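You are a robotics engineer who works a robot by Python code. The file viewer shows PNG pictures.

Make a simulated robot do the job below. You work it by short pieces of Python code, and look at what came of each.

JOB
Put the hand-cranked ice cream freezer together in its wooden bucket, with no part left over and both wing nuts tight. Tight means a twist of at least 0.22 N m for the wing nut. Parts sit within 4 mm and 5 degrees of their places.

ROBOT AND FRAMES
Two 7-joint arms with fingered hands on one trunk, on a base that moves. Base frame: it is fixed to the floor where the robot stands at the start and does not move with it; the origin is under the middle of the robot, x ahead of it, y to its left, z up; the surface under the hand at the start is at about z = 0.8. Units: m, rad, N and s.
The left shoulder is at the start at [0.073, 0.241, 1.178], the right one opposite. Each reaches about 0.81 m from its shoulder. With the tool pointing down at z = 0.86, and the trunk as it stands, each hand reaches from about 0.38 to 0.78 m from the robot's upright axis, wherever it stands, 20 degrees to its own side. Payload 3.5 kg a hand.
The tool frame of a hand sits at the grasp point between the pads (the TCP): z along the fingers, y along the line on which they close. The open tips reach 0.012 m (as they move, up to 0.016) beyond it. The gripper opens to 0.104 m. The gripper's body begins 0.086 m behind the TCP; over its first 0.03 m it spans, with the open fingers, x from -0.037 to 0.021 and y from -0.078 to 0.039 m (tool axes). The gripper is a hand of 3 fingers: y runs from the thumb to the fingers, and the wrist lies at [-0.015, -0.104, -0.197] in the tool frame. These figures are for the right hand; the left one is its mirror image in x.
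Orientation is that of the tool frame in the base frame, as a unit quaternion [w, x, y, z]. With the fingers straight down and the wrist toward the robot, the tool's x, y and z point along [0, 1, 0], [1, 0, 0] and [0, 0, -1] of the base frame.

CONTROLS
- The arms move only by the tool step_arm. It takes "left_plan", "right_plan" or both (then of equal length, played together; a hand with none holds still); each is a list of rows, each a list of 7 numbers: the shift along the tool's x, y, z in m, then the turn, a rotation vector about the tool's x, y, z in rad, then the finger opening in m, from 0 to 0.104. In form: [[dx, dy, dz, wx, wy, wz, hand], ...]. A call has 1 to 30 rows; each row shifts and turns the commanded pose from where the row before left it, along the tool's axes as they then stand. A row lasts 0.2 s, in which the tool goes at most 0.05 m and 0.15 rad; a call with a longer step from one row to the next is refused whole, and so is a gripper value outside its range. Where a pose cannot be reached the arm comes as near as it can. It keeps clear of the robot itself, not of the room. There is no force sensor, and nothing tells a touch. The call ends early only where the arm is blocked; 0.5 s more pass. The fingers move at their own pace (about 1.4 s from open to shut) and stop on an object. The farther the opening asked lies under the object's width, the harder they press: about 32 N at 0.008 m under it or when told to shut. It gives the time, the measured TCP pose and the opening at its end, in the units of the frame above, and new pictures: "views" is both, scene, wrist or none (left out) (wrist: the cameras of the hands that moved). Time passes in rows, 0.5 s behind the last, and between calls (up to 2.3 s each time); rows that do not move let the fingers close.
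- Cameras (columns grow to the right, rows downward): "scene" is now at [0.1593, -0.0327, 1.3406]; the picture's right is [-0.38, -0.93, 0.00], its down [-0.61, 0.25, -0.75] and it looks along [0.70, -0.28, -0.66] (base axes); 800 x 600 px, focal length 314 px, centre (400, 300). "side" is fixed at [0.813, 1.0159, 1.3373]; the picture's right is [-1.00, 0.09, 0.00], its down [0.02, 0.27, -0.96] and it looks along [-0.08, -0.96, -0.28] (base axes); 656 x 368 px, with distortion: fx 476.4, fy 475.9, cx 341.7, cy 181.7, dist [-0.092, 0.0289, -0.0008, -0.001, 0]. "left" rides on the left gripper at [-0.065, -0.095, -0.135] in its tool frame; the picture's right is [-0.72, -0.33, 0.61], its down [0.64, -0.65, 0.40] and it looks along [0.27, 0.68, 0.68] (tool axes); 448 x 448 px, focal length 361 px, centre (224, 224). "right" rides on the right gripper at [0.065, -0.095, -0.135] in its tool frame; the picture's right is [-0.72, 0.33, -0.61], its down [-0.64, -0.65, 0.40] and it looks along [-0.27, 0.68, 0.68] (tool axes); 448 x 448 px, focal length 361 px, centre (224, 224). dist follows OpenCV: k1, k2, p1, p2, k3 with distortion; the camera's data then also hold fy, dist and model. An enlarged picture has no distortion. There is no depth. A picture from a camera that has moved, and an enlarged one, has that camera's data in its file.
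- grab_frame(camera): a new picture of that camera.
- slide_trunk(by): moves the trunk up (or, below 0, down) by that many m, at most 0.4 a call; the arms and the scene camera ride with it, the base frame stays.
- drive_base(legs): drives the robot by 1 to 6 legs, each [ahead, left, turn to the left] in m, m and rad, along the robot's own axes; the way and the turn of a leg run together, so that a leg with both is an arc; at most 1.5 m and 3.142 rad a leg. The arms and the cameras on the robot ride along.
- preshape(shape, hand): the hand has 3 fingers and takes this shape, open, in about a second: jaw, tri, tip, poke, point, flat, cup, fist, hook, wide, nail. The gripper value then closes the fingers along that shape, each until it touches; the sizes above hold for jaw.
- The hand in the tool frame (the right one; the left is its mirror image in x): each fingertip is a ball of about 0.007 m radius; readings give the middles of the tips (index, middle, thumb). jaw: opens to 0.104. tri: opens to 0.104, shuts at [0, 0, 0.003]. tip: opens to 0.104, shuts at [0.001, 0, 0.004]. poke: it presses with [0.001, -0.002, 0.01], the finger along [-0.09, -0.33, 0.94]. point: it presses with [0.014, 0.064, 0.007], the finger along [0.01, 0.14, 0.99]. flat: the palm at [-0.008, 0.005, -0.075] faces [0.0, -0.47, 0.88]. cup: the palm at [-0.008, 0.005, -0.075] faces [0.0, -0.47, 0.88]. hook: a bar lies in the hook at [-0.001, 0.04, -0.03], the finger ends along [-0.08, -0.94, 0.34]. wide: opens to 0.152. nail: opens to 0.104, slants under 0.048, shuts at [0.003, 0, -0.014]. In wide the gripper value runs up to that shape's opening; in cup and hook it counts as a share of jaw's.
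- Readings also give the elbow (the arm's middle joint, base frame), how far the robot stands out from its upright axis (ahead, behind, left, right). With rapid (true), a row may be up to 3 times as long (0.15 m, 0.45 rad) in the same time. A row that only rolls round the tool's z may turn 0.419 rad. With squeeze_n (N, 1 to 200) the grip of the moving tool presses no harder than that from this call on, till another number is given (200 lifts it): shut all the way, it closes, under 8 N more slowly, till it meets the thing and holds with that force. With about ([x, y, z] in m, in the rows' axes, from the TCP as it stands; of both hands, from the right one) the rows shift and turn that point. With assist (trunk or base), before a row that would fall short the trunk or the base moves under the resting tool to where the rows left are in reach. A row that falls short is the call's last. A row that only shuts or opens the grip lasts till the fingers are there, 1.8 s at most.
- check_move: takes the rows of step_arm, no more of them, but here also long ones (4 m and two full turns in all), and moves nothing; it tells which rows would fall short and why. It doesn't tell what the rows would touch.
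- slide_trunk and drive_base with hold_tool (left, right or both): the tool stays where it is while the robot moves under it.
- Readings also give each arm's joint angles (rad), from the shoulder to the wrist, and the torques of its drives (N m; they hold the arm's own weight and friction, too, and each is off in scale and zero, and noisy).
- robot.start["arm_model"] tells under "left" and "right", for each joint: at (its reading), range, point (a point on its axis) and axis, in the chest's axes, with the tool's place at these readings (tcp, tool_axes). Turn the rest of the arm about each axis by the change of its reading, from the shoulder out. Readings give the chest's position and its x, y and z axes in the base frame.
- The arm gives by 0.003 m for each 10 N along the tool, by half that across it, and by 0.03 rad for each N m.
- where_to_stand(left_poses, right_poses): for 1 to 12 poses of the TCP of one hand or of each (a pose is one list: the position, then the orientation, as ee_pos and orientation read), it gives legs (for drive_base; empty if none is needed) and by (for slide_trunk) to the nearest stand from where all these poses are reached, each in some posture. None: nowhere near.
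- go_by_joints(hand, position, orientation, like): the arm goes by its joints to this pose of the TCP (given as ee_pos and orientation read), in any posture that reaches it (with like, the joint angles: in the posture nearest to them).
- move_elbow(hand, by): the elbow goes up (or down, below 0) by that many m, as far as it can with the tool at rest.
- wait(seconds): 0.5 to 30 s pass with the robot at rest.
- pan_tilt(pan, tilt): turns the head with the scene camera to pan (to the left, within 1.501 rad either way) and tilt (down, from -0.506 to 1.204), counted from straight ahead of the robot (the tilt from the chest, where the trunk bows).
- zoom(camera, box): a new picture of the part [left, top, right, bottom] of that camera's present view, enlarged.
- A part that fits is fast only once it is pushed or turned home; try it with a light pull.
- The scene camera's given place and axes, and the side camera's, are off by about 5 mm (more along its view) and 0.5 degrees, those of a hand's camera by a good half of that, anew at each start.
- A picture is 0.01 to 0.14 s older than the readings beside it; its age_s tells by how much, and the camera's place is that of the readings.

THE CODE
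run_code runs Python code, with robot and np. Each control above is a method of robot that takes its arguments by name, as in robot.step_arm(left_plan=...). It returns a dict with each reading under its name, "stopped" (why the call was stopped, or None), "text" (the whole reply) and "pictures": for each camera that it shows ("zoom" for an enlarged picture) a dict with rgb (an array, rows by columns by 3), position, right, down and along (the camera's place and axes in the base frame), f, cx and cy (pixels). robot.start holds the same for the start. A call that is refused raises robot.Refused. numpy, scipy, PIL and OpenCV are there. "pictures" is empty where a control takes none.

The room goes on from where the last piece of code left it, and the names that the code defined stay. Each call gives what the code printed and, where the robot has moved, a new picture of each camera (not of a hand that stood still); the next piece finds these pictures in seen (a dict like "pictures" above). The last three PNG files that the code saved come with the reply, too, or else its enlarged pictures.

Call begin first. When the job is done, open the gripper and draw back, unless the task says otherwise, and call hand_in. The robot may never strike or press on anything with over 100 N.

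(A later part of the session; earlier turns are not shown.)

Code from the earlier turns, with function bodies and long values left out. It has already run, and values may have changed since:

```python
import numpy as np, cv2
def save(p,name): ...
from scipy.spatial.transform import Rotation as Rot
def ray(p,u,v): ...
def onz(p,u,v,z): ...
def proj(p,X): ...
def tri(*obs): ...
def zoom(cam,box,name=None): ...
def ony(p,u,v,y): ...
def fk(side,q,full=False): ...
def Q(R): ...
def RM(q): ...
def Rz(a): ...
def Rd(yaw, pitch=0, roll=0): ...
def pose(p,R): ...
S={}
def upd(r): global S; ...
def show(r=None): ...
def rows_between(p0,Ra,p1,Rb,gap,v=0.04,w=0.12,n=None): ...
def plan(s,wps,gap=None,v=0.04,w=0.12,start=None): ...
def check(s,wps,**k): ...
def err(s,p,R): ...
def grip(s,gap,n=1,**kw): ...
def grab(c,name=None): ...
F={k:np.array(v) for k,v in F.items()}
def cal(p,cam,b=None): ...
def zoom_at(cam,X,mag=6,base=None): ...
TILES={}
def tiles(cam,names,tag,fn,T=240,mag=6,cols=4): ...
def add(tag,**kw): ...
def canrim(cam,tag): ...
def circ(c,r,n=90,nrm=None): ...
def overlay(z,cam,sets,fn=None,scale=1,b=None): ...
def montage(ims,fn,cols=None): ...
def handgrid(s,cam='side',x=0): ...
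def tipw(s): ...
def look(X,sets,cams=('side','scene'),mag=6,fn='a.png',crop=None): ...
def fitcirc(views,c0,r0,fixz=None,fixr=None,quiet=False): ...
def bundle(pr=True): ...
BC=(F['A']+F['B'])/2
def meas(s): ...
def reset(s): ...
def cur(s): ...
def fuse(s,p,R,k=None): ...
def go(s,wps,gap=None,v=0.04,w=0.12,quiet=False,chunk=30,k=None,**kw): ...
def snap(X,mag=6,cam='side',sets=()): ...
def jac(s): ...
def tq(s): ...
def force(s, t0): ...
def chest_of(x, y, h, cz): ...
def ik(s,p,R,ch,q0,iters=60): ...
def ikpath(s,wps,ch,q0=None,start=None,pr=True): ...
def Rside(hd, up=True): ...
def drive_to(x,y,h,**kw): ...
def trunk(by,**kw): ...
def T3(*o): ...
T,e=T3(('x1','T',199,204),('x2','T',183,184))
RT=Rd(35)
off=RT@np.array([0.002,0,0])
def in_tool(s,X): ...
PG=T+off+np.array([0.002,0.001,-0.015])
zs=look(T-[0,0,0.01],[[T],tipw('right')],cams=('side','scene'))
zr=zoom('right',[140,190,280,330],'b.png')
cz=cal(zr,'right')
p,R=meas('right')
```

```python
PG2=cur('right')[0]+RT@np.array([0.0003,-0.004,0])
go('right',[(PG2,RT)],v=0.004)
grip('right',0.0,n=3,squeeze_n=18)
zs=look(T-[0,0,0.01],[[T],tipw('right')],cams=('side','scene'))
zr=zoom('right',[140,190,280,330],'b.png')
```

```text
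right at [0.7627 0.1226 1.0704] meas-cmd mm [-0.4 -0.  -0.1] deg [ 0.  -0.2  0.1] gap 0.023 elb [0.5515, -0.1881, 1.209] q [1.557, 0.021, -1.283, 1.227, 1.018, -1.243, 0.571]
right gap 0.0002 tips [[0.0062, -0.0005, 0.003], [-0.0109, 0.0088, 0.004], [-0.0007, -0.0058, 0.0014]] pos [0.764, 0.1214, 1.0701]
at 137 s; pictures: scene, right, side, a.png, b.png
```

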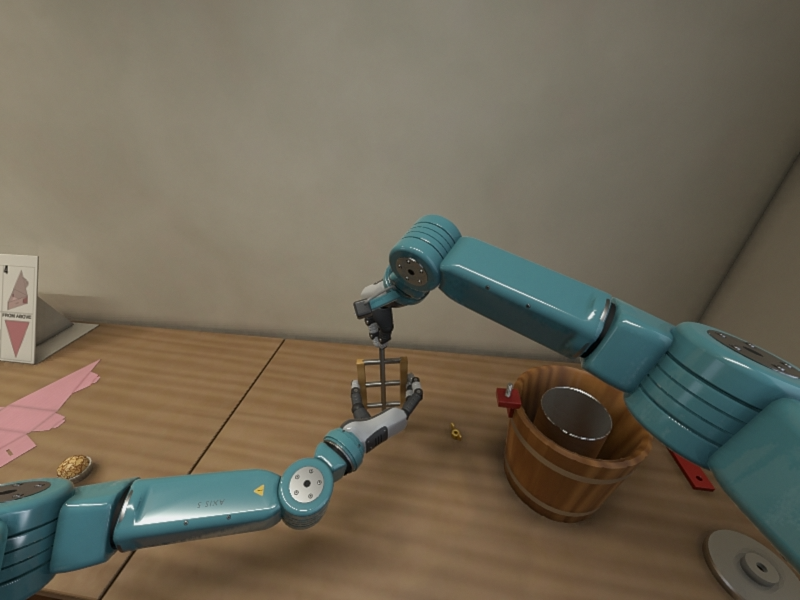

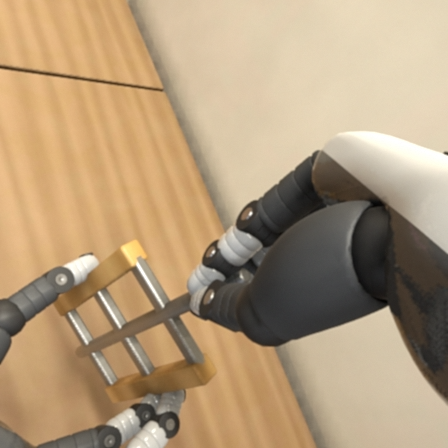

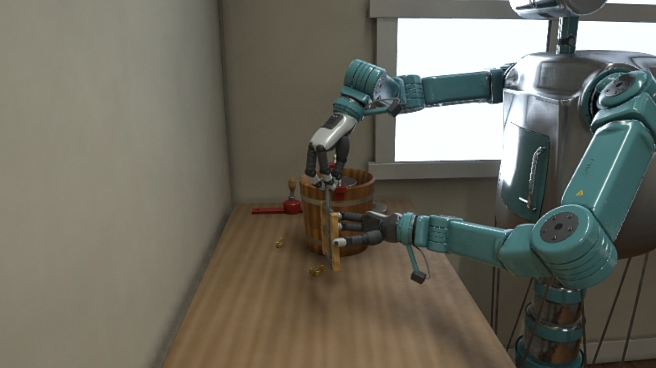

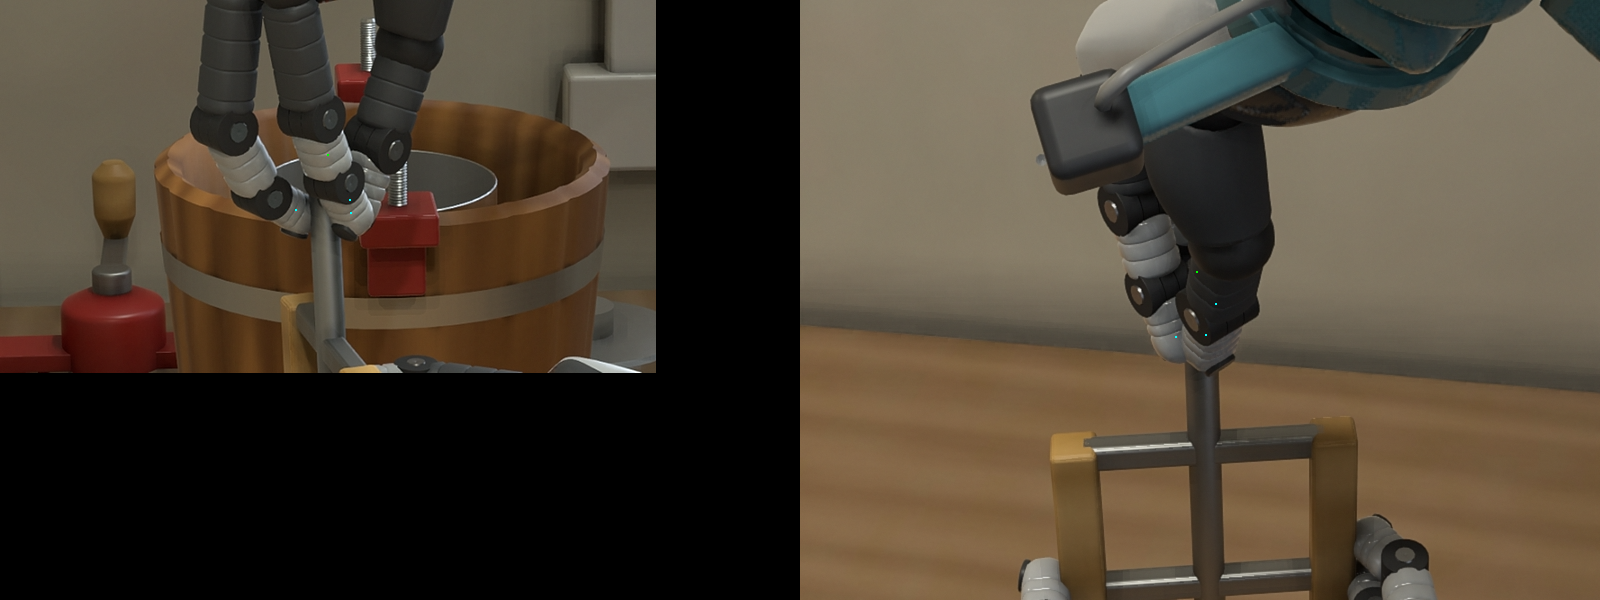

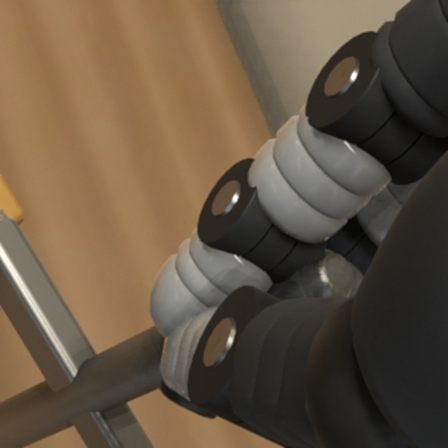

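```python
ims=[]
grip('left',0.0,n=4,squeeze_n=3)
snap(T-[0,0,0.06],mag=4,cam='scene')
go('right',[(cur('right')[0]+[0,0,0.006],RT)],v=0.002,k=0); print(S['right_fingertips'])
snap(T-[0,0,0.066]+[0,0,0.006],mag=4,cam='scene')
montage(ims,'a.png')
```

```text
left gap 0.0851 tips [[-0.0057, 0.0499, 0.0044], [0.0114, 0.0515, 0.0037], [0.0005, -0.0535, 0.0022]] pos [0.7608, 0.1213, 0.969]
right at [0.7627 0.1226 1.0764] meas-cmd mm [0.1 0.6 0.1] deg [-0.1 -0.2  0.1] gap 0.0002 elb [0.5515, -0.1887, 1.2138] q [1.564, 0.017, -1.278, 1.225, 1.021, -1.251, 0.567]
[[0.0034, -0.0026, 0.0022], [-0.0118, 0.012, 0.0052], [-0.0043, -0.0048, 0.0024]]
at 140 s; pictures: scene, right, side, a.png
```

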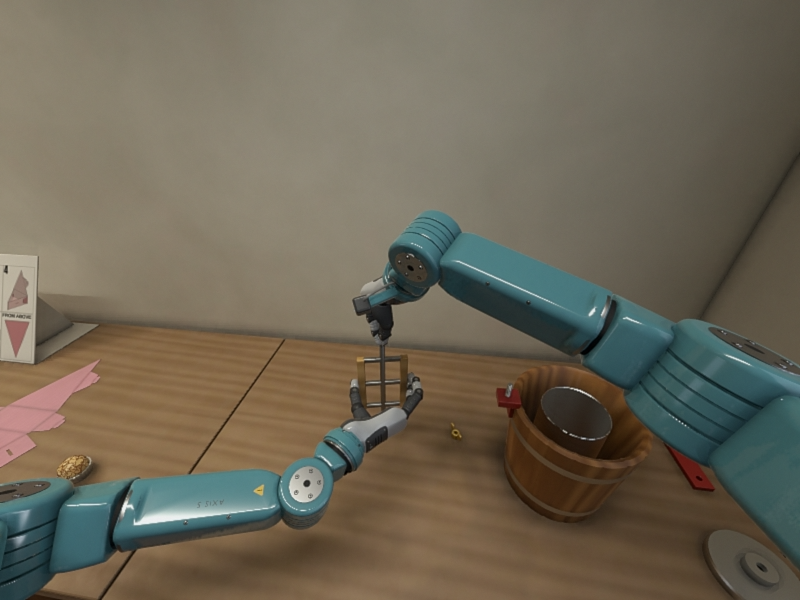

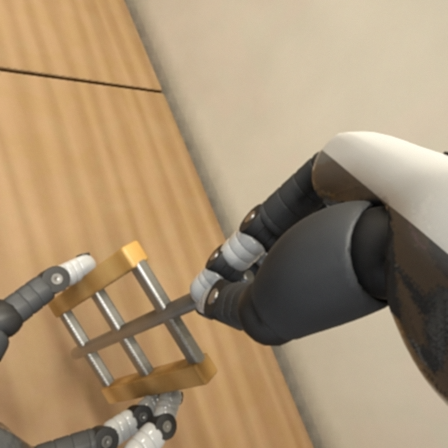

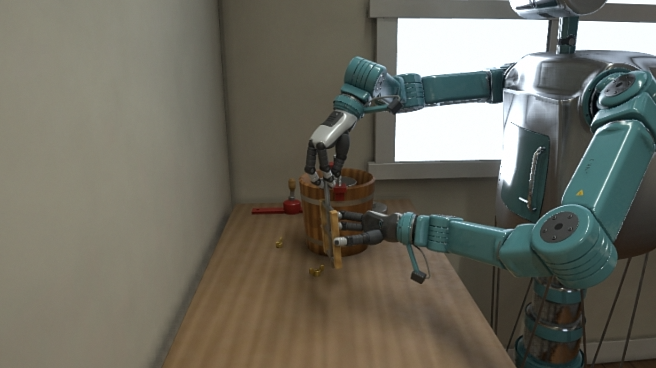

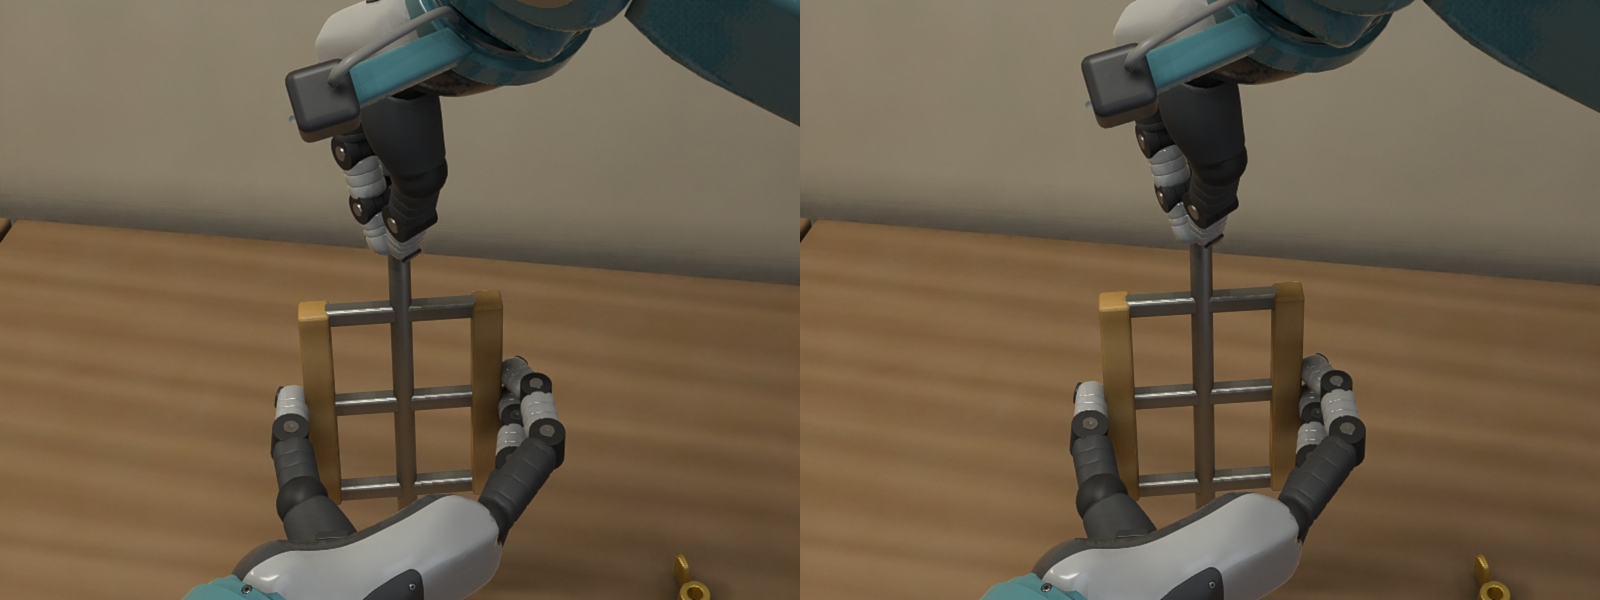

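```python
zl=grab('left','a.png')
ims=[]; snap(np.array([0.765,0.12,1.0]),mag=5); snap(np.array([0.765,0.12,1.07]),mag=6)
montage(ims,'b.png')
zr=zoom('right',[140,190,280,330],'c.png')
print(S['left_fingertips'])
```

```text
[[-0.0059, 0.0511, 0.0042], [0.0114, 0.0515, 0.0037], [0.0022, -0.0528, 0.0025]]
at 140 s; pictures: a.png, b.png, c.png
```

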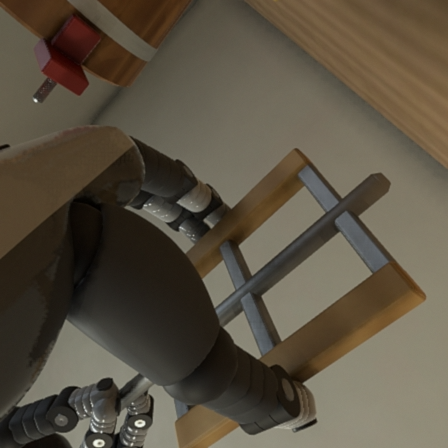

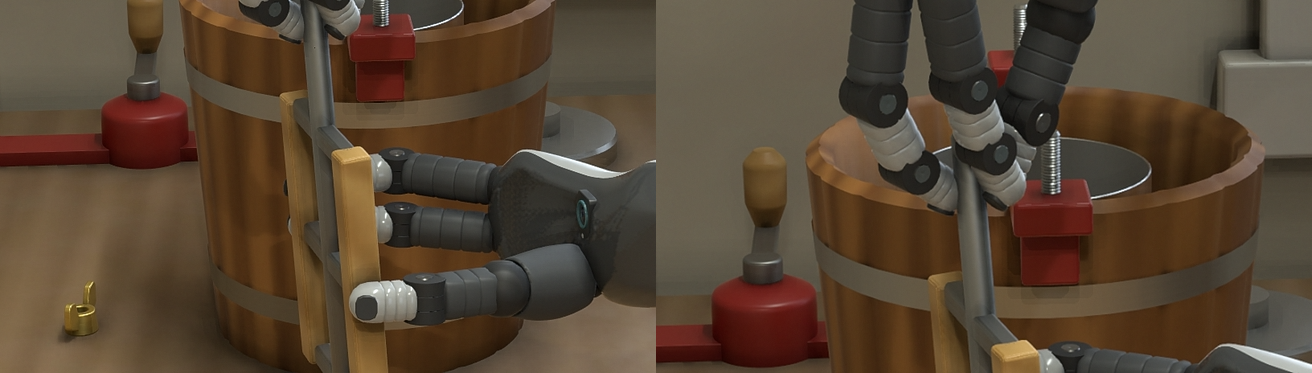

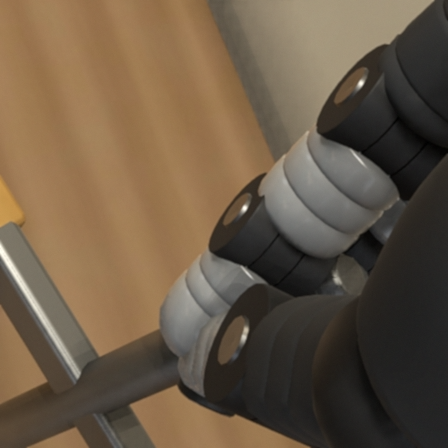

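```python
grip('left',0.0,n=3,squeeze_n=18)
grip('right',0.04,n=2)
go('right',[(cur('right')[0]+[0,0,0.055],RT)],v=0.015)
upd(robot.preshape(shape='tip',hand='right')); print(S['right_fingertips'])
grip('right',0.01,n=3); ims=[handgrid('right')]
grip('right',0.03,n=3); ims.append(handgrid('right')); montage(ims,'c.png')
F['T']=T+[0.003,0,0.005]
tiles('scene',['T'],'x1','a.png',T=400,mag=6,cols=1); tiles('side',['T','U'],'x2','b.png',T=360,mag=6,cols=2)
```

```text
left gap 0.0854 tips [[-0.0064, 0.0499, 0.0041], [0.0114, 0.0515, 0.0037], [0.0014, -0.0506, 0.0034]] pos [0.7611, 0.1211, 0.9722]
right gap 0.0405 tips [[0.0059, 0.0266, 0.0043], [-0.0113, 0.0267, 0.0046], [-0.0004, -0.0284, 0.0042]] pos [0.7621, 0.1227, 1.077]
right at [0.7627 0.1231 1.131 ] meas-cmd mm [-0.1  2.3 -2. ] deg [ 0.  -0.2  0.1] gap 0.0404 elb [0.5539, -0.1798, 1.2501] q [1.667, -0.007, -1.234, 1.175, 1.1, -1.319, 0.536]
[[0.0006, 0.0554, 0.0034], [-0.0087, -0.0038, -0.0433], [0.0, -0.0586, 0.0015]]
right gap 0.008 tips [[0.0009, 0.0101, 0.0044], [-0.0092, -0.0035, -0.0467], [0.0003, -0.012, 0.0028]] pos [0.7628, 0.1247, 1.1293]
right gap 0.0279 tips [[-0.0001, 0.0217, 0.0044], [-0.0092, -0.0035, -0.0467], [0.0002, -0.0228, 0.0028]] pos [0.7628, 0.1247, 1.1293]
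at 148 s; pictures: scene, right, side, c.png, a.png, b.png
```

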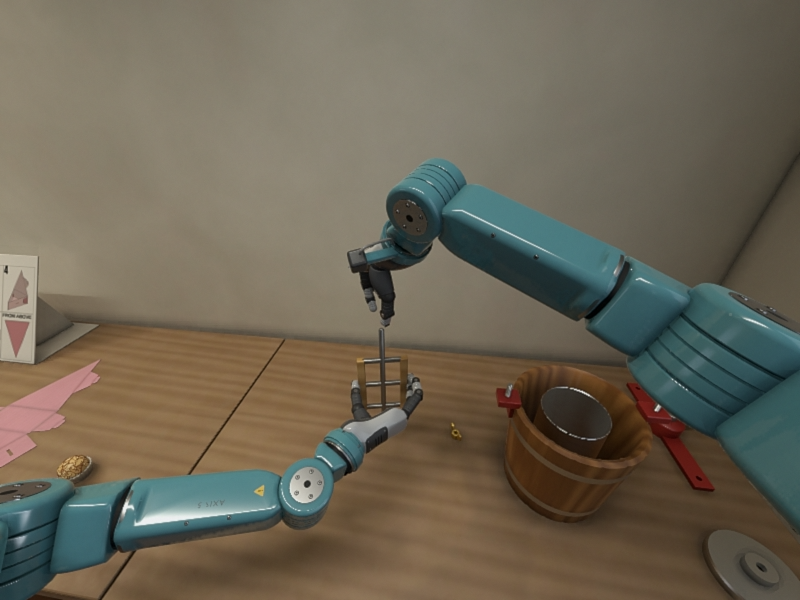

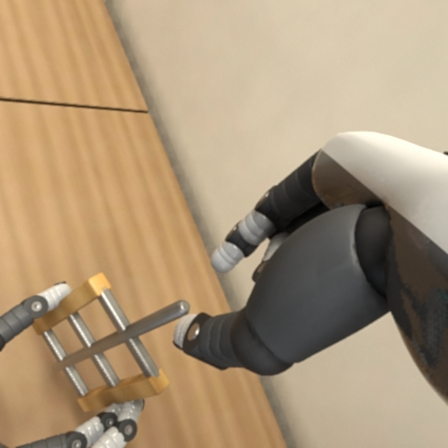

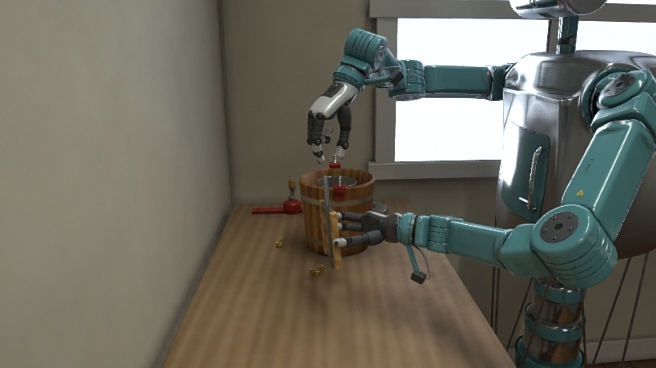

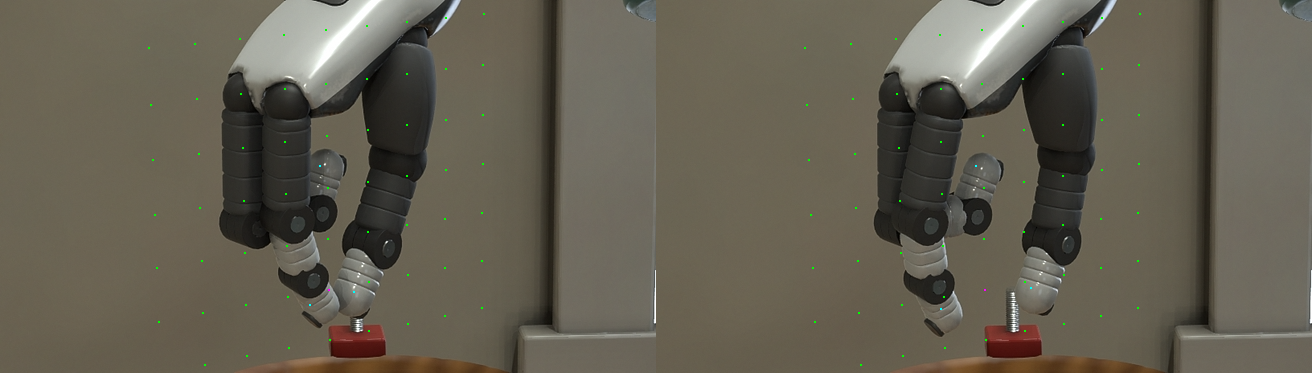

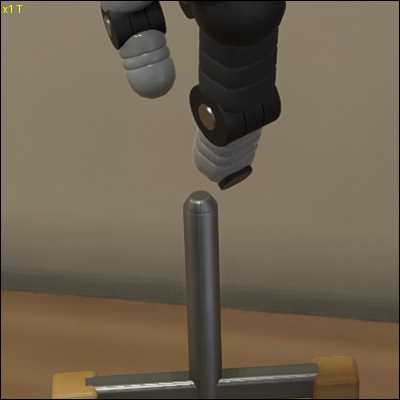

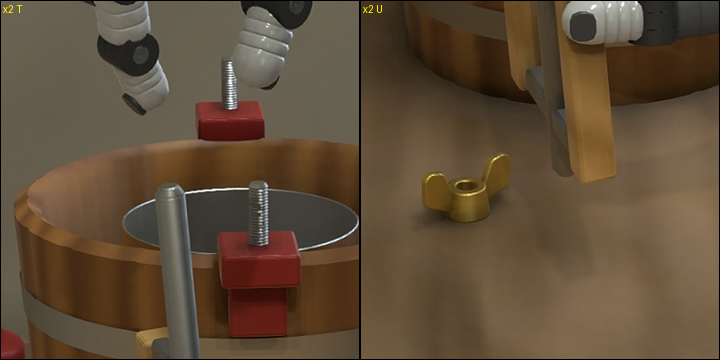

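```python
T,e=T3(('x1','T',200,197),('x2','T',170,188)); print(T,e)
U=ony(cal(TILES[('x2','U')],'side'),563,171,T[1]-0.003); print(U,np.linalg.norm(T-U))
d=(T-U)/np.linalg.norm(T-U); rv=np.cross(d,[0,0,1]); print(np.degrees(rv))
pL,RL=cur('left'); dR=Rot.from_rotvec(rv).as_matrix()
go('left',[(pL,dR@RL)],w=0.03)
F['T']=pL+dR@(T-pL)
tiles('scene',['T'],'x1','a.png',T=400,mag=6,cols=1); tiles('side',['T','U'],'x2','b.png',T=360,mag=6,cols=2)
```

```text
[0.7723 0.1227 1.0886] [0.0005, 0.0005]
[0.758  0.1197 0.8894] 0.19968525433407078
[ 0.8608 -4.099   0.    ]
left at [0.7618 0.1205 0.9697] meas-cmd mm [ 0.8 -0.1  0.8] deg [-0.3 -0.1  0. ] gap 0.085 elb [0.4311, 0.4283, 1.054] q [0.866, 0.644, -1.478, 1.789, -1.054, -0.787, 0.358]
at 149 s; pictures: scene, left, side, a.png, b.png
```

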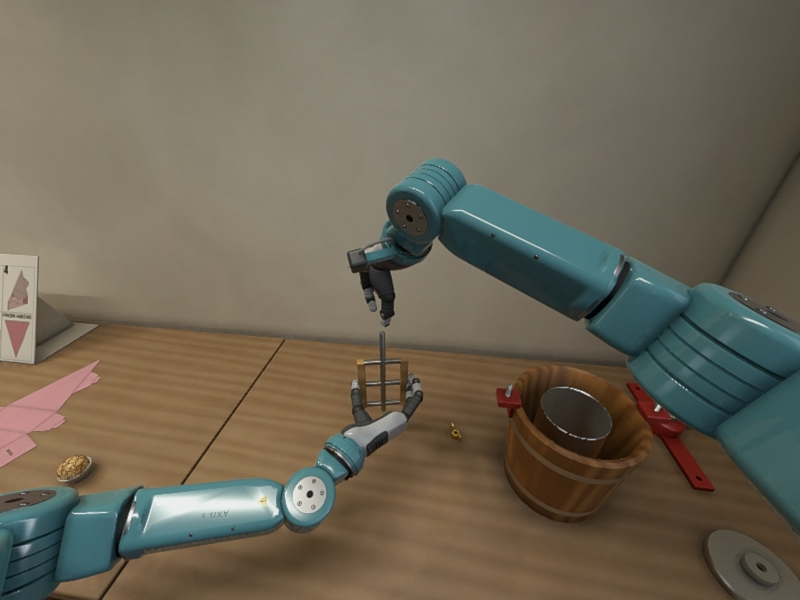

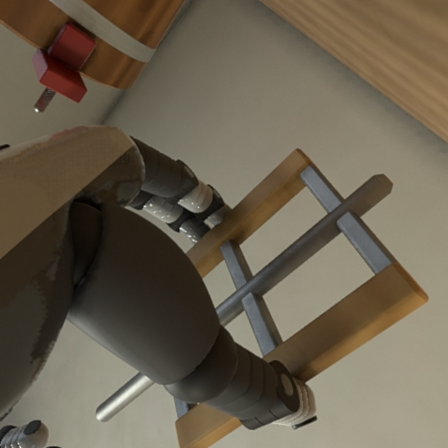

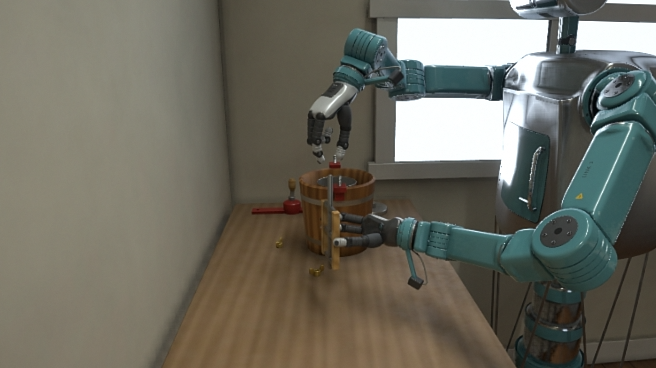

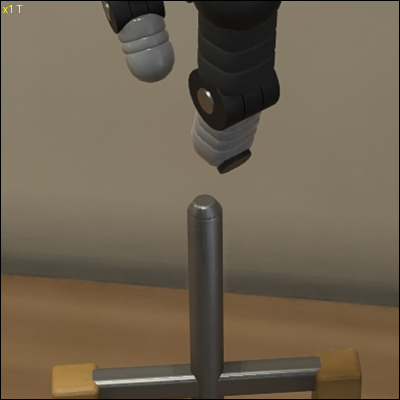

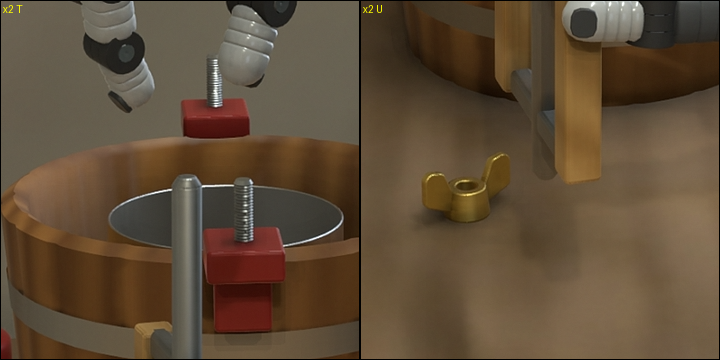

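```python
T,e=T3(('x1','T',204,200),('x2','T',187,178)); print(T,e)
PG=T+RT@np.array([-0.0004,0.0005,0])+[0,0,-0.012]
go('right',[(PG+[0,0,0.03],RT),(PG,RT)],v=0.01)
grip('right',0.02,n=3)
zs=look(T-[0,0,0.01],[[T],tipw('right')],cams=('side','scene'))
zr=zoom('right',[140,220,260,340],'b.png')
```

```text
[0.7617 0.1196 1.0899] [0.0005, 0.0005]
right at [0.7626 0.1196 1.0778] meas-cmd mm [ 1.1  0.2 -0.5] deg [ 0.  -0.2  0.1] gap 0.0279 elb [0.5501, -0.1889, 1.2146] q [1.564, 0.028, -1.276, 1.234, 1.026, -1.255, 0.567]
right gap 0.0203 tips [[-0.0006, 0.017, 0.0042], [-0.0092, -0.0035, -0.0467], [0.0, -0.0181, 0.0029]] pos [0.7635, 0.1201, 1.0775]
at 153 s; pictures: scene, right, side, a.png, b.png
```

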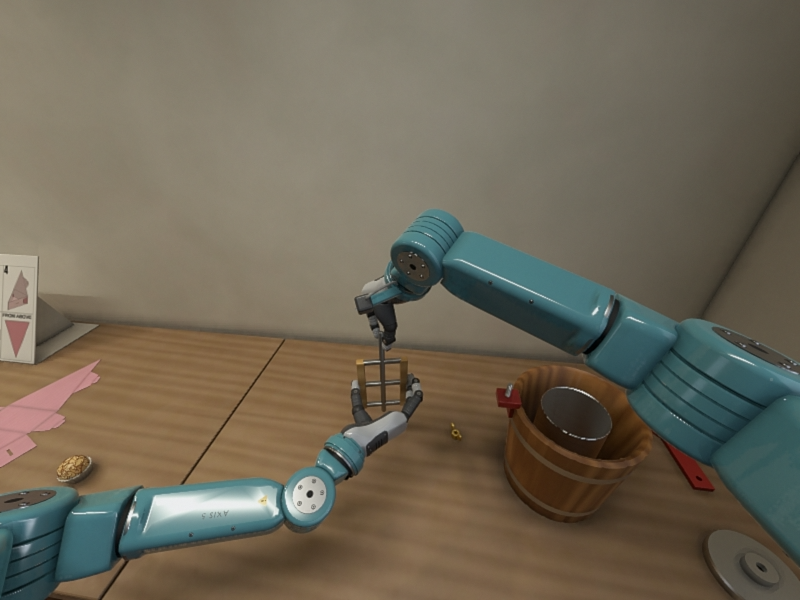

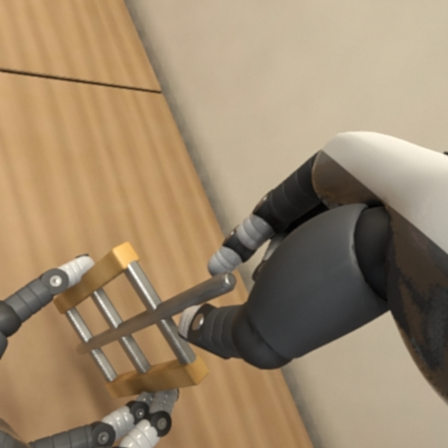

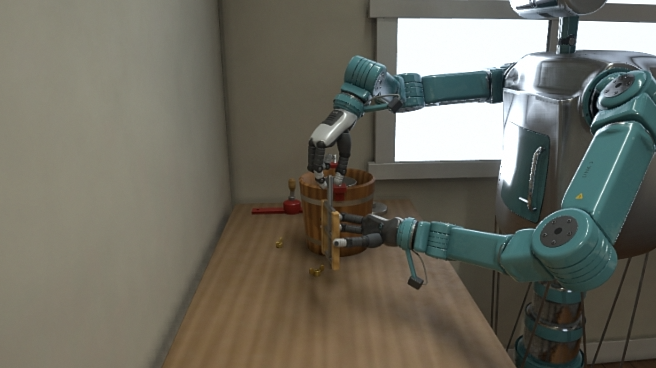

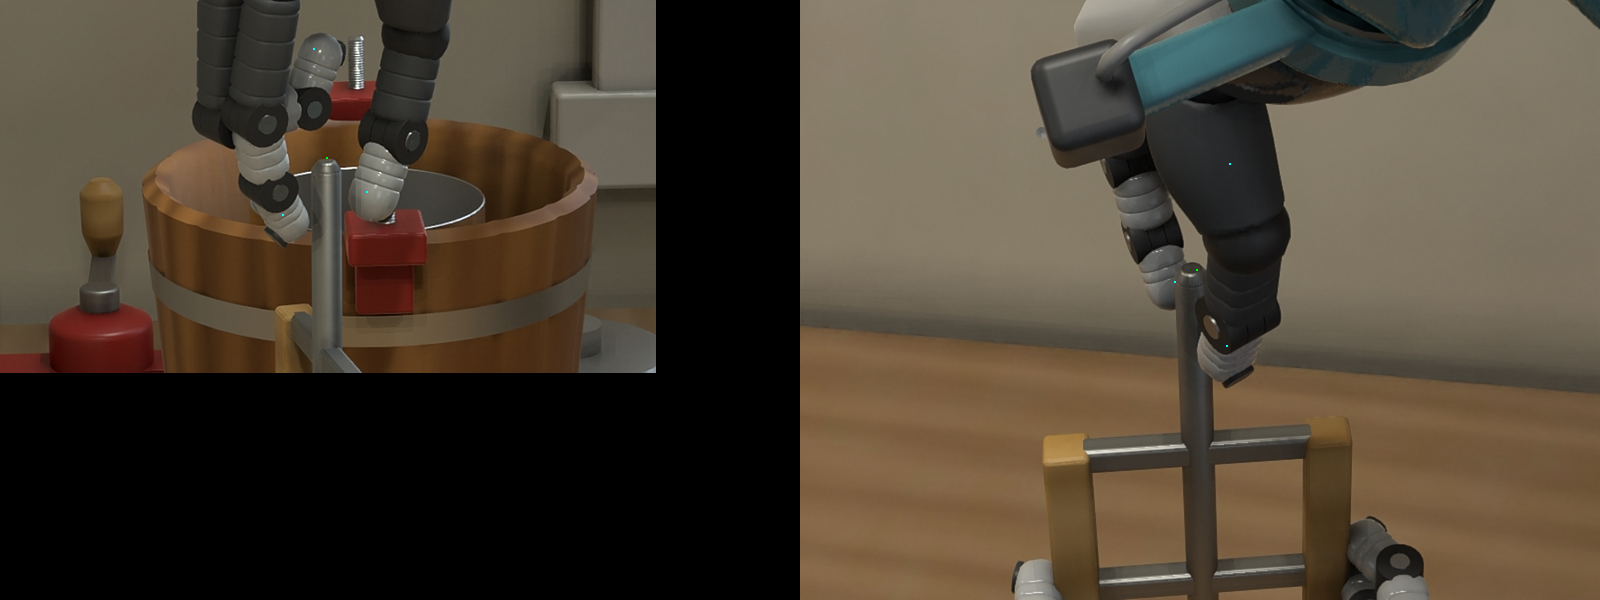

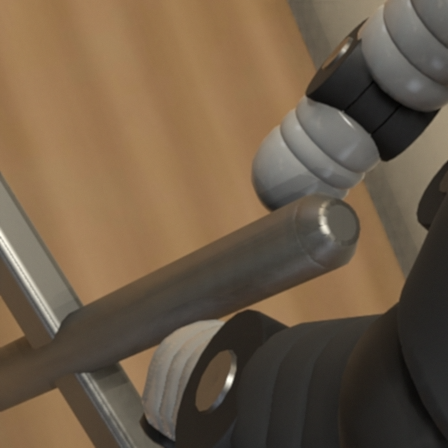

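```python
cz=cal(zr,'right'); c1=cal(zs['side'],'side'); c2=cal(zs['scene'],'scene')
Tt,e=tri((cz,342,223),(c1,327,162),(c2,391,268)); print('top',in_tool('right',Tt),e)
It,e=tri((cz,294,177),(c1,289,222),(c2,368,286)); print('index',in_tool('right',It),e)
Ht,e=tri((c1,373,198),(c2,421,356)); print('thumb',in_tool('right',Ht),e)
dl=RT.T@(Tt-(It+Ht)/2); print(dl)
```

```text
top [ 0.002   0.0002 -0.0124] [0.0004, 0.0006, 0.0004]
index [0.0022 0.016  0.0051] [0.0003, 0.0003, 0.0006]
thumb [ 0.0025 -0.0197  0.0042] [0.0003, 0.0003]
[-0.0003  0.002  -0.0171]
at 153 s; pictures: none, as the robot has not moved
```

```python
go('right',[(cur('right')[0]+RT@np.array([0.0,0.0015,0]),RT)],v=0.004)
grip('right',0.0,n=4,squeeze_n=10)
ims=[]; snap(T-[0,0,0.04],mag=5,cam='scene')
grip('right',0.0,n=6)
grip('left',0.0,n=4,squeeze_n=3)
go('right',[(cur('right')[0]+[0,0,0.005],RT)],v=0.002,k=0); print(S['right_fingertips'])
snap(T-[0,0,0.04],mag=5,cam='scene')
montage(ims,'a.png')
zr=zoom('right',[140,220,260,340],'b.png')
```

```text
right at [0.7637 0.1206 1.0776] meas-cmd mm [-0.8  1.  -0.7] deg [-0.1 -0.2  0.1] gap 0.0201 elb [0.5516, -0.1875, 1.2157] q [1.566, 0.021, -1.276, 1.223, 1.026, -1.253, 0.562]
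right gap 0.0067 tips [[0.0009, 0.0079, 0.0039], [-0.0097, -0.0039, -0.0542], [-0.0003, -0.0114, 0.0032]] pos [0.7632, 0.1212, 1.0772]
right gap 0.0064 tips [[0.0009, 0.0079, 0.0039], [-0.0079, -0.0015, -0.0576], [-0.0003, -0.0114, 0.0032]] pos [0.7632, 0.1212, 1.0772]
left gap 0.0844 tips [[-0.0051, 0.0496, 0.0043], [0.0116, 0.0514, 0.0038], [-0.0001, -0.0527, 0.0014]] pos [0.7623, 0.1205, 0.9703]
right at [0.7637 0.1206 1.0826] meas-cmd mm [-0.7  0.4 -2.2] deg [-0.1 -0.1 -0. ] gap 0.0063 elb [0.5537, -0.1923, 1.2179] q [1.571, 0.023, -1.271, 1.223, 1.031, -1.258, 0.559]
[[0.001, 0.009, 0.0037], [-0.0079, -0.0015, -0.0576], [-0.0003, -0.0114, 0.0032]]
at 158 s; pictures: scene, right, side, a.png, b.png
```

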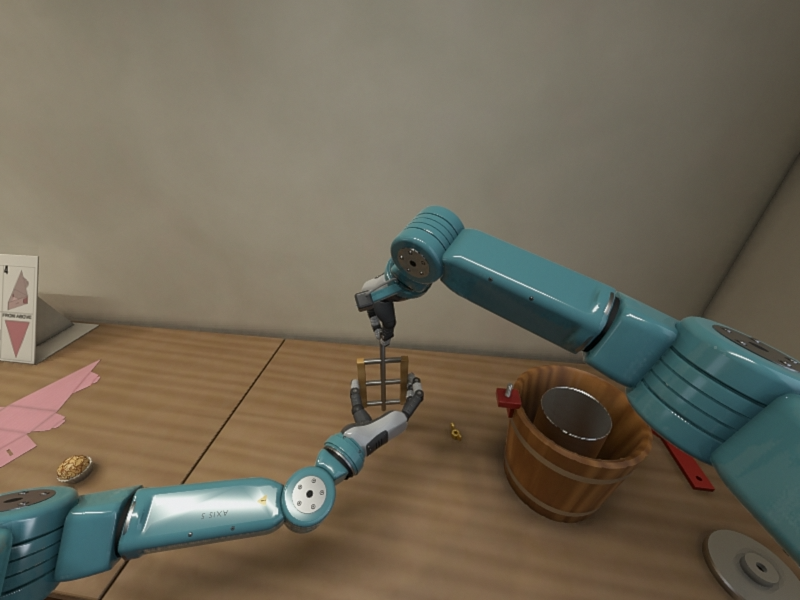

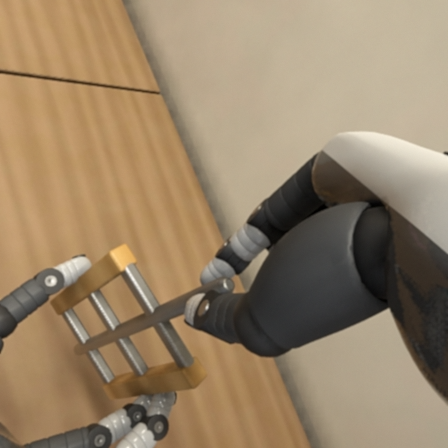

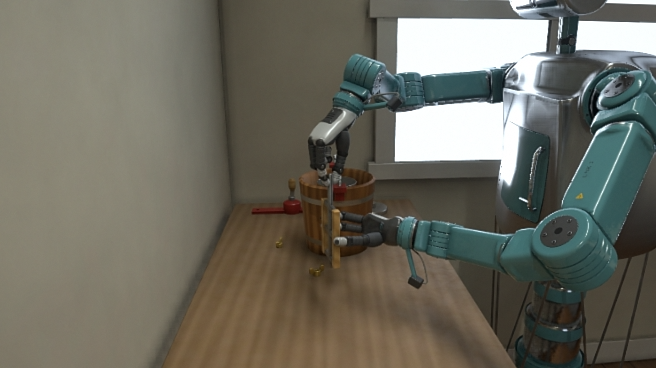

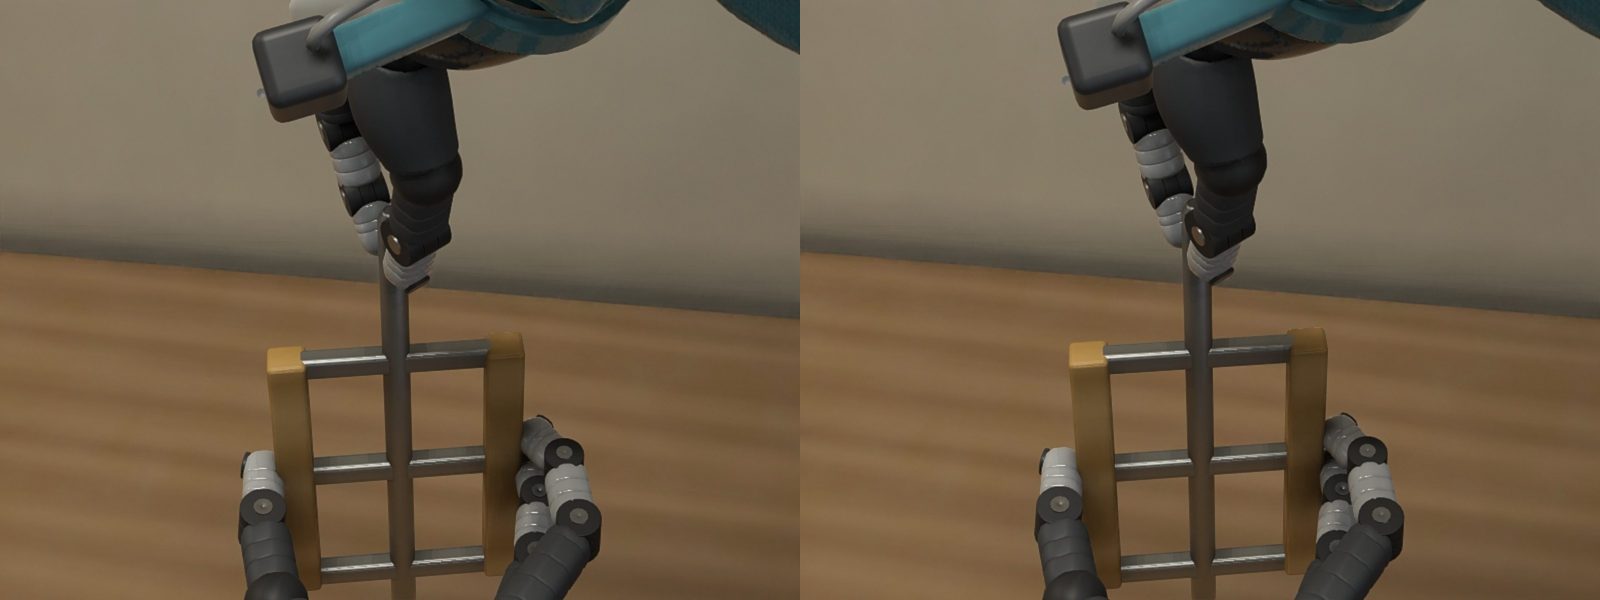

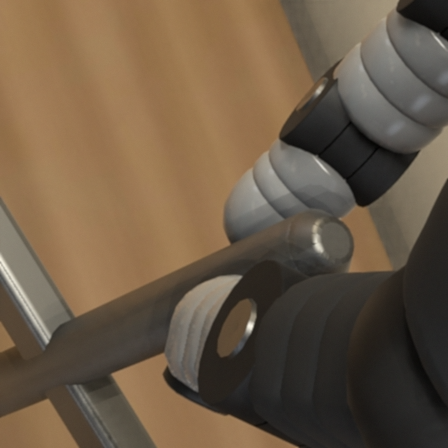

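```python
grip('left',0.104,n=3,squeeze_n=20)
pL,RL=cur('left')
go('left',[(pL-0.05*RL[:,2],RL)],v=0.012)
go('left',[(np.array([0.68,0.2,1.0]),RL)],v=0.03)
print(S['right_fingertips'],S['right_finger_gap'])
zr=zoom('right',[140,220,260,340],'b.png')
p,R=cur('right'); F['T']=p+[0,0,0.012]; F['U']=p-[0,0,0.188]
tiles('scene',['T','U'],'x1','a.png',T=400,mag=6,cols=2); tiles('side',['T','U'],'x2','c.png',T=360,mag=6,cols=2)
```

```text
left gap 0.0939 tips [[-0.006, 0.0573, 0.0029], [0.0115, 0.0592, 0.004], [-0.0001, -0.0592, 0.0013]] pos [0.7606, 0.1202, 0.9712]
left at [0.7127 0.1122 0.966 ] meas-cmd mm [ 0.2  2.  -0.3] deg [-0.1 -0.1  0. ] gap 0.0939 elb [0.418, 0.4354, 1.0456] q [0.796, 0.67, -1.522, 1.916, -1.08, -0.894, 0.284]
left at [0.6803 0.2001 1.0004] meas-cmd mm [1.4 0.5 1.8] deg [-0.  -0.1 -0.1] gap 0.0939 elb [0.3626, 0.512, 1.0956] q [0.757, 1.012, -1.478, 2.171, -1.138, -0.841, 0.38]
[[0.001, 0.009, 0.0037], [-0.0076, -0.0024, -0.0594], [-0.0003, -0.0114, 0.0032]] 0.0064
at 168 s; pictures: scene, left, side, b.png, a.png, c.png
```

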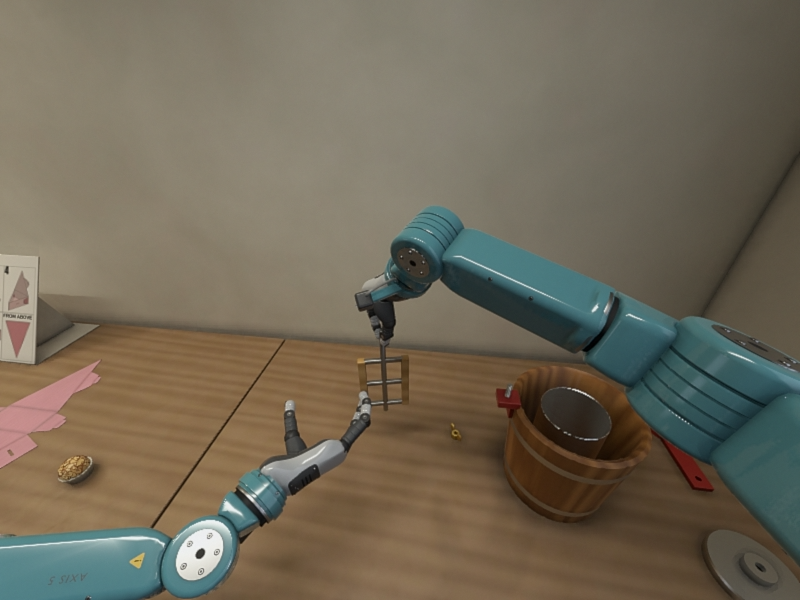

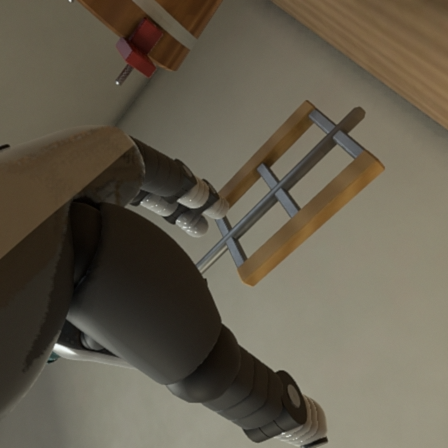

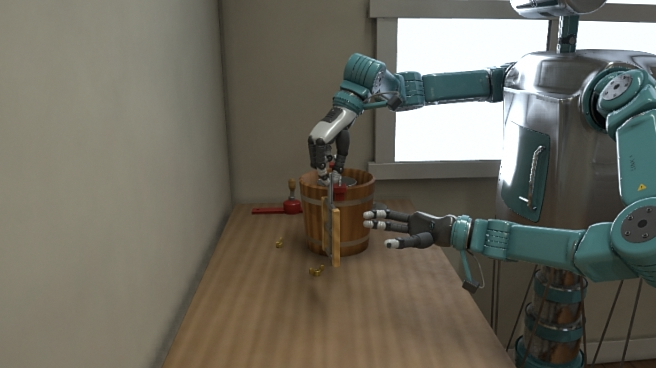

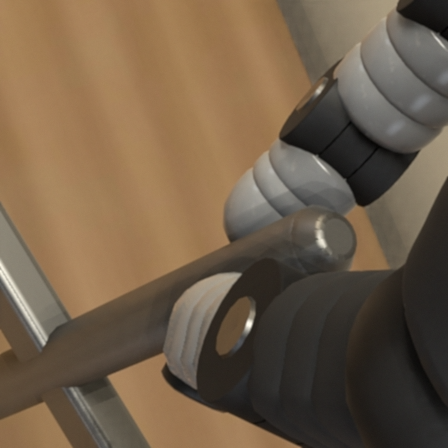

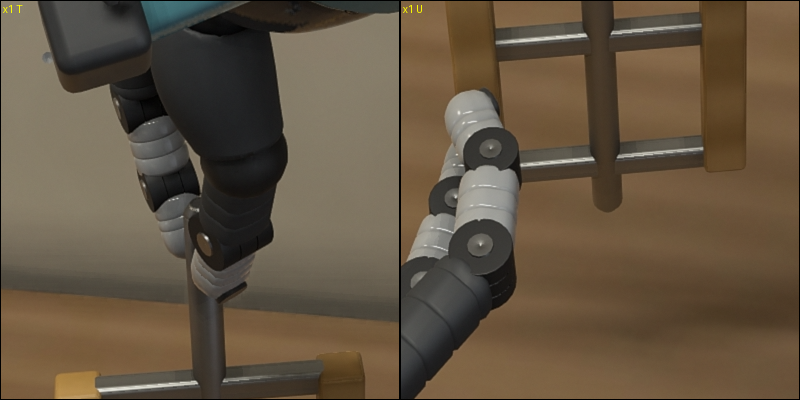

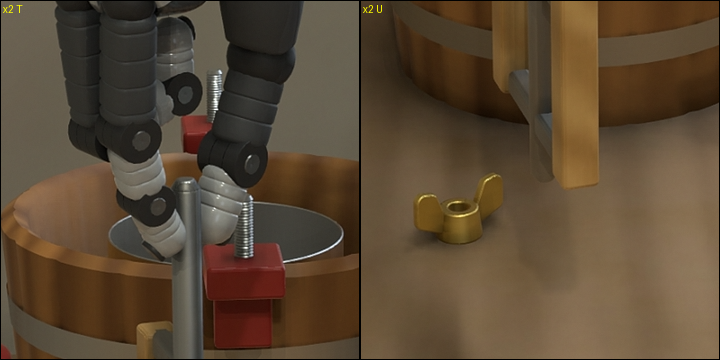

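```python
U,e=T3(('x1','U',609,206),('x2','U',543,178)); p,R=cur('right'); dU=U-p; print(U,e,dU)
CC=np.array([BC[0]+0.0005,BC[1]+0.0007])
upd(robot.pan_tilt(pan=-0.4,tilt=0.6))
go('right',[([p[0],p[1],1.235],RT),([CC[0]-dU[0],CC[1]-dU[1],1.235],RT),([CC[0]-dU[0],CC[1]-dU[1],1.20],RT)],v=0.02)
upd(robot.wait(seconds=1))
p,R=cur('right'); U=p+dU
zs=look(U+[0,0,0.02],[[U],circ([CC[0],CC[1],0.9805],0.0525)],cams=('side','scene'),mag=5)
zr=zoom('right',[0,200,248,448]); overlay(zr,'right',[[U],[[CC[0],CC[1],0.82]]],'b.png',scale=2)
```

```text
[0.7623 0.1174 0.8938] [0.0, 0.0] [-0.0014 -0.0033 -0.1889]
right at [ 0.7259 -0.2038  1.1997] meas-cmd mm [ 1.8  0.5 -1.4] deg [0.1 0.2 0.1] gap 0.0064 elb [0.4549, -0.4311, 1.266] q [1.744, 0.902, -1.143, 1.651, 1.566, -1.41, 0.152]
at 179 s; pictures: scene, right, side, a.png, b.png
```

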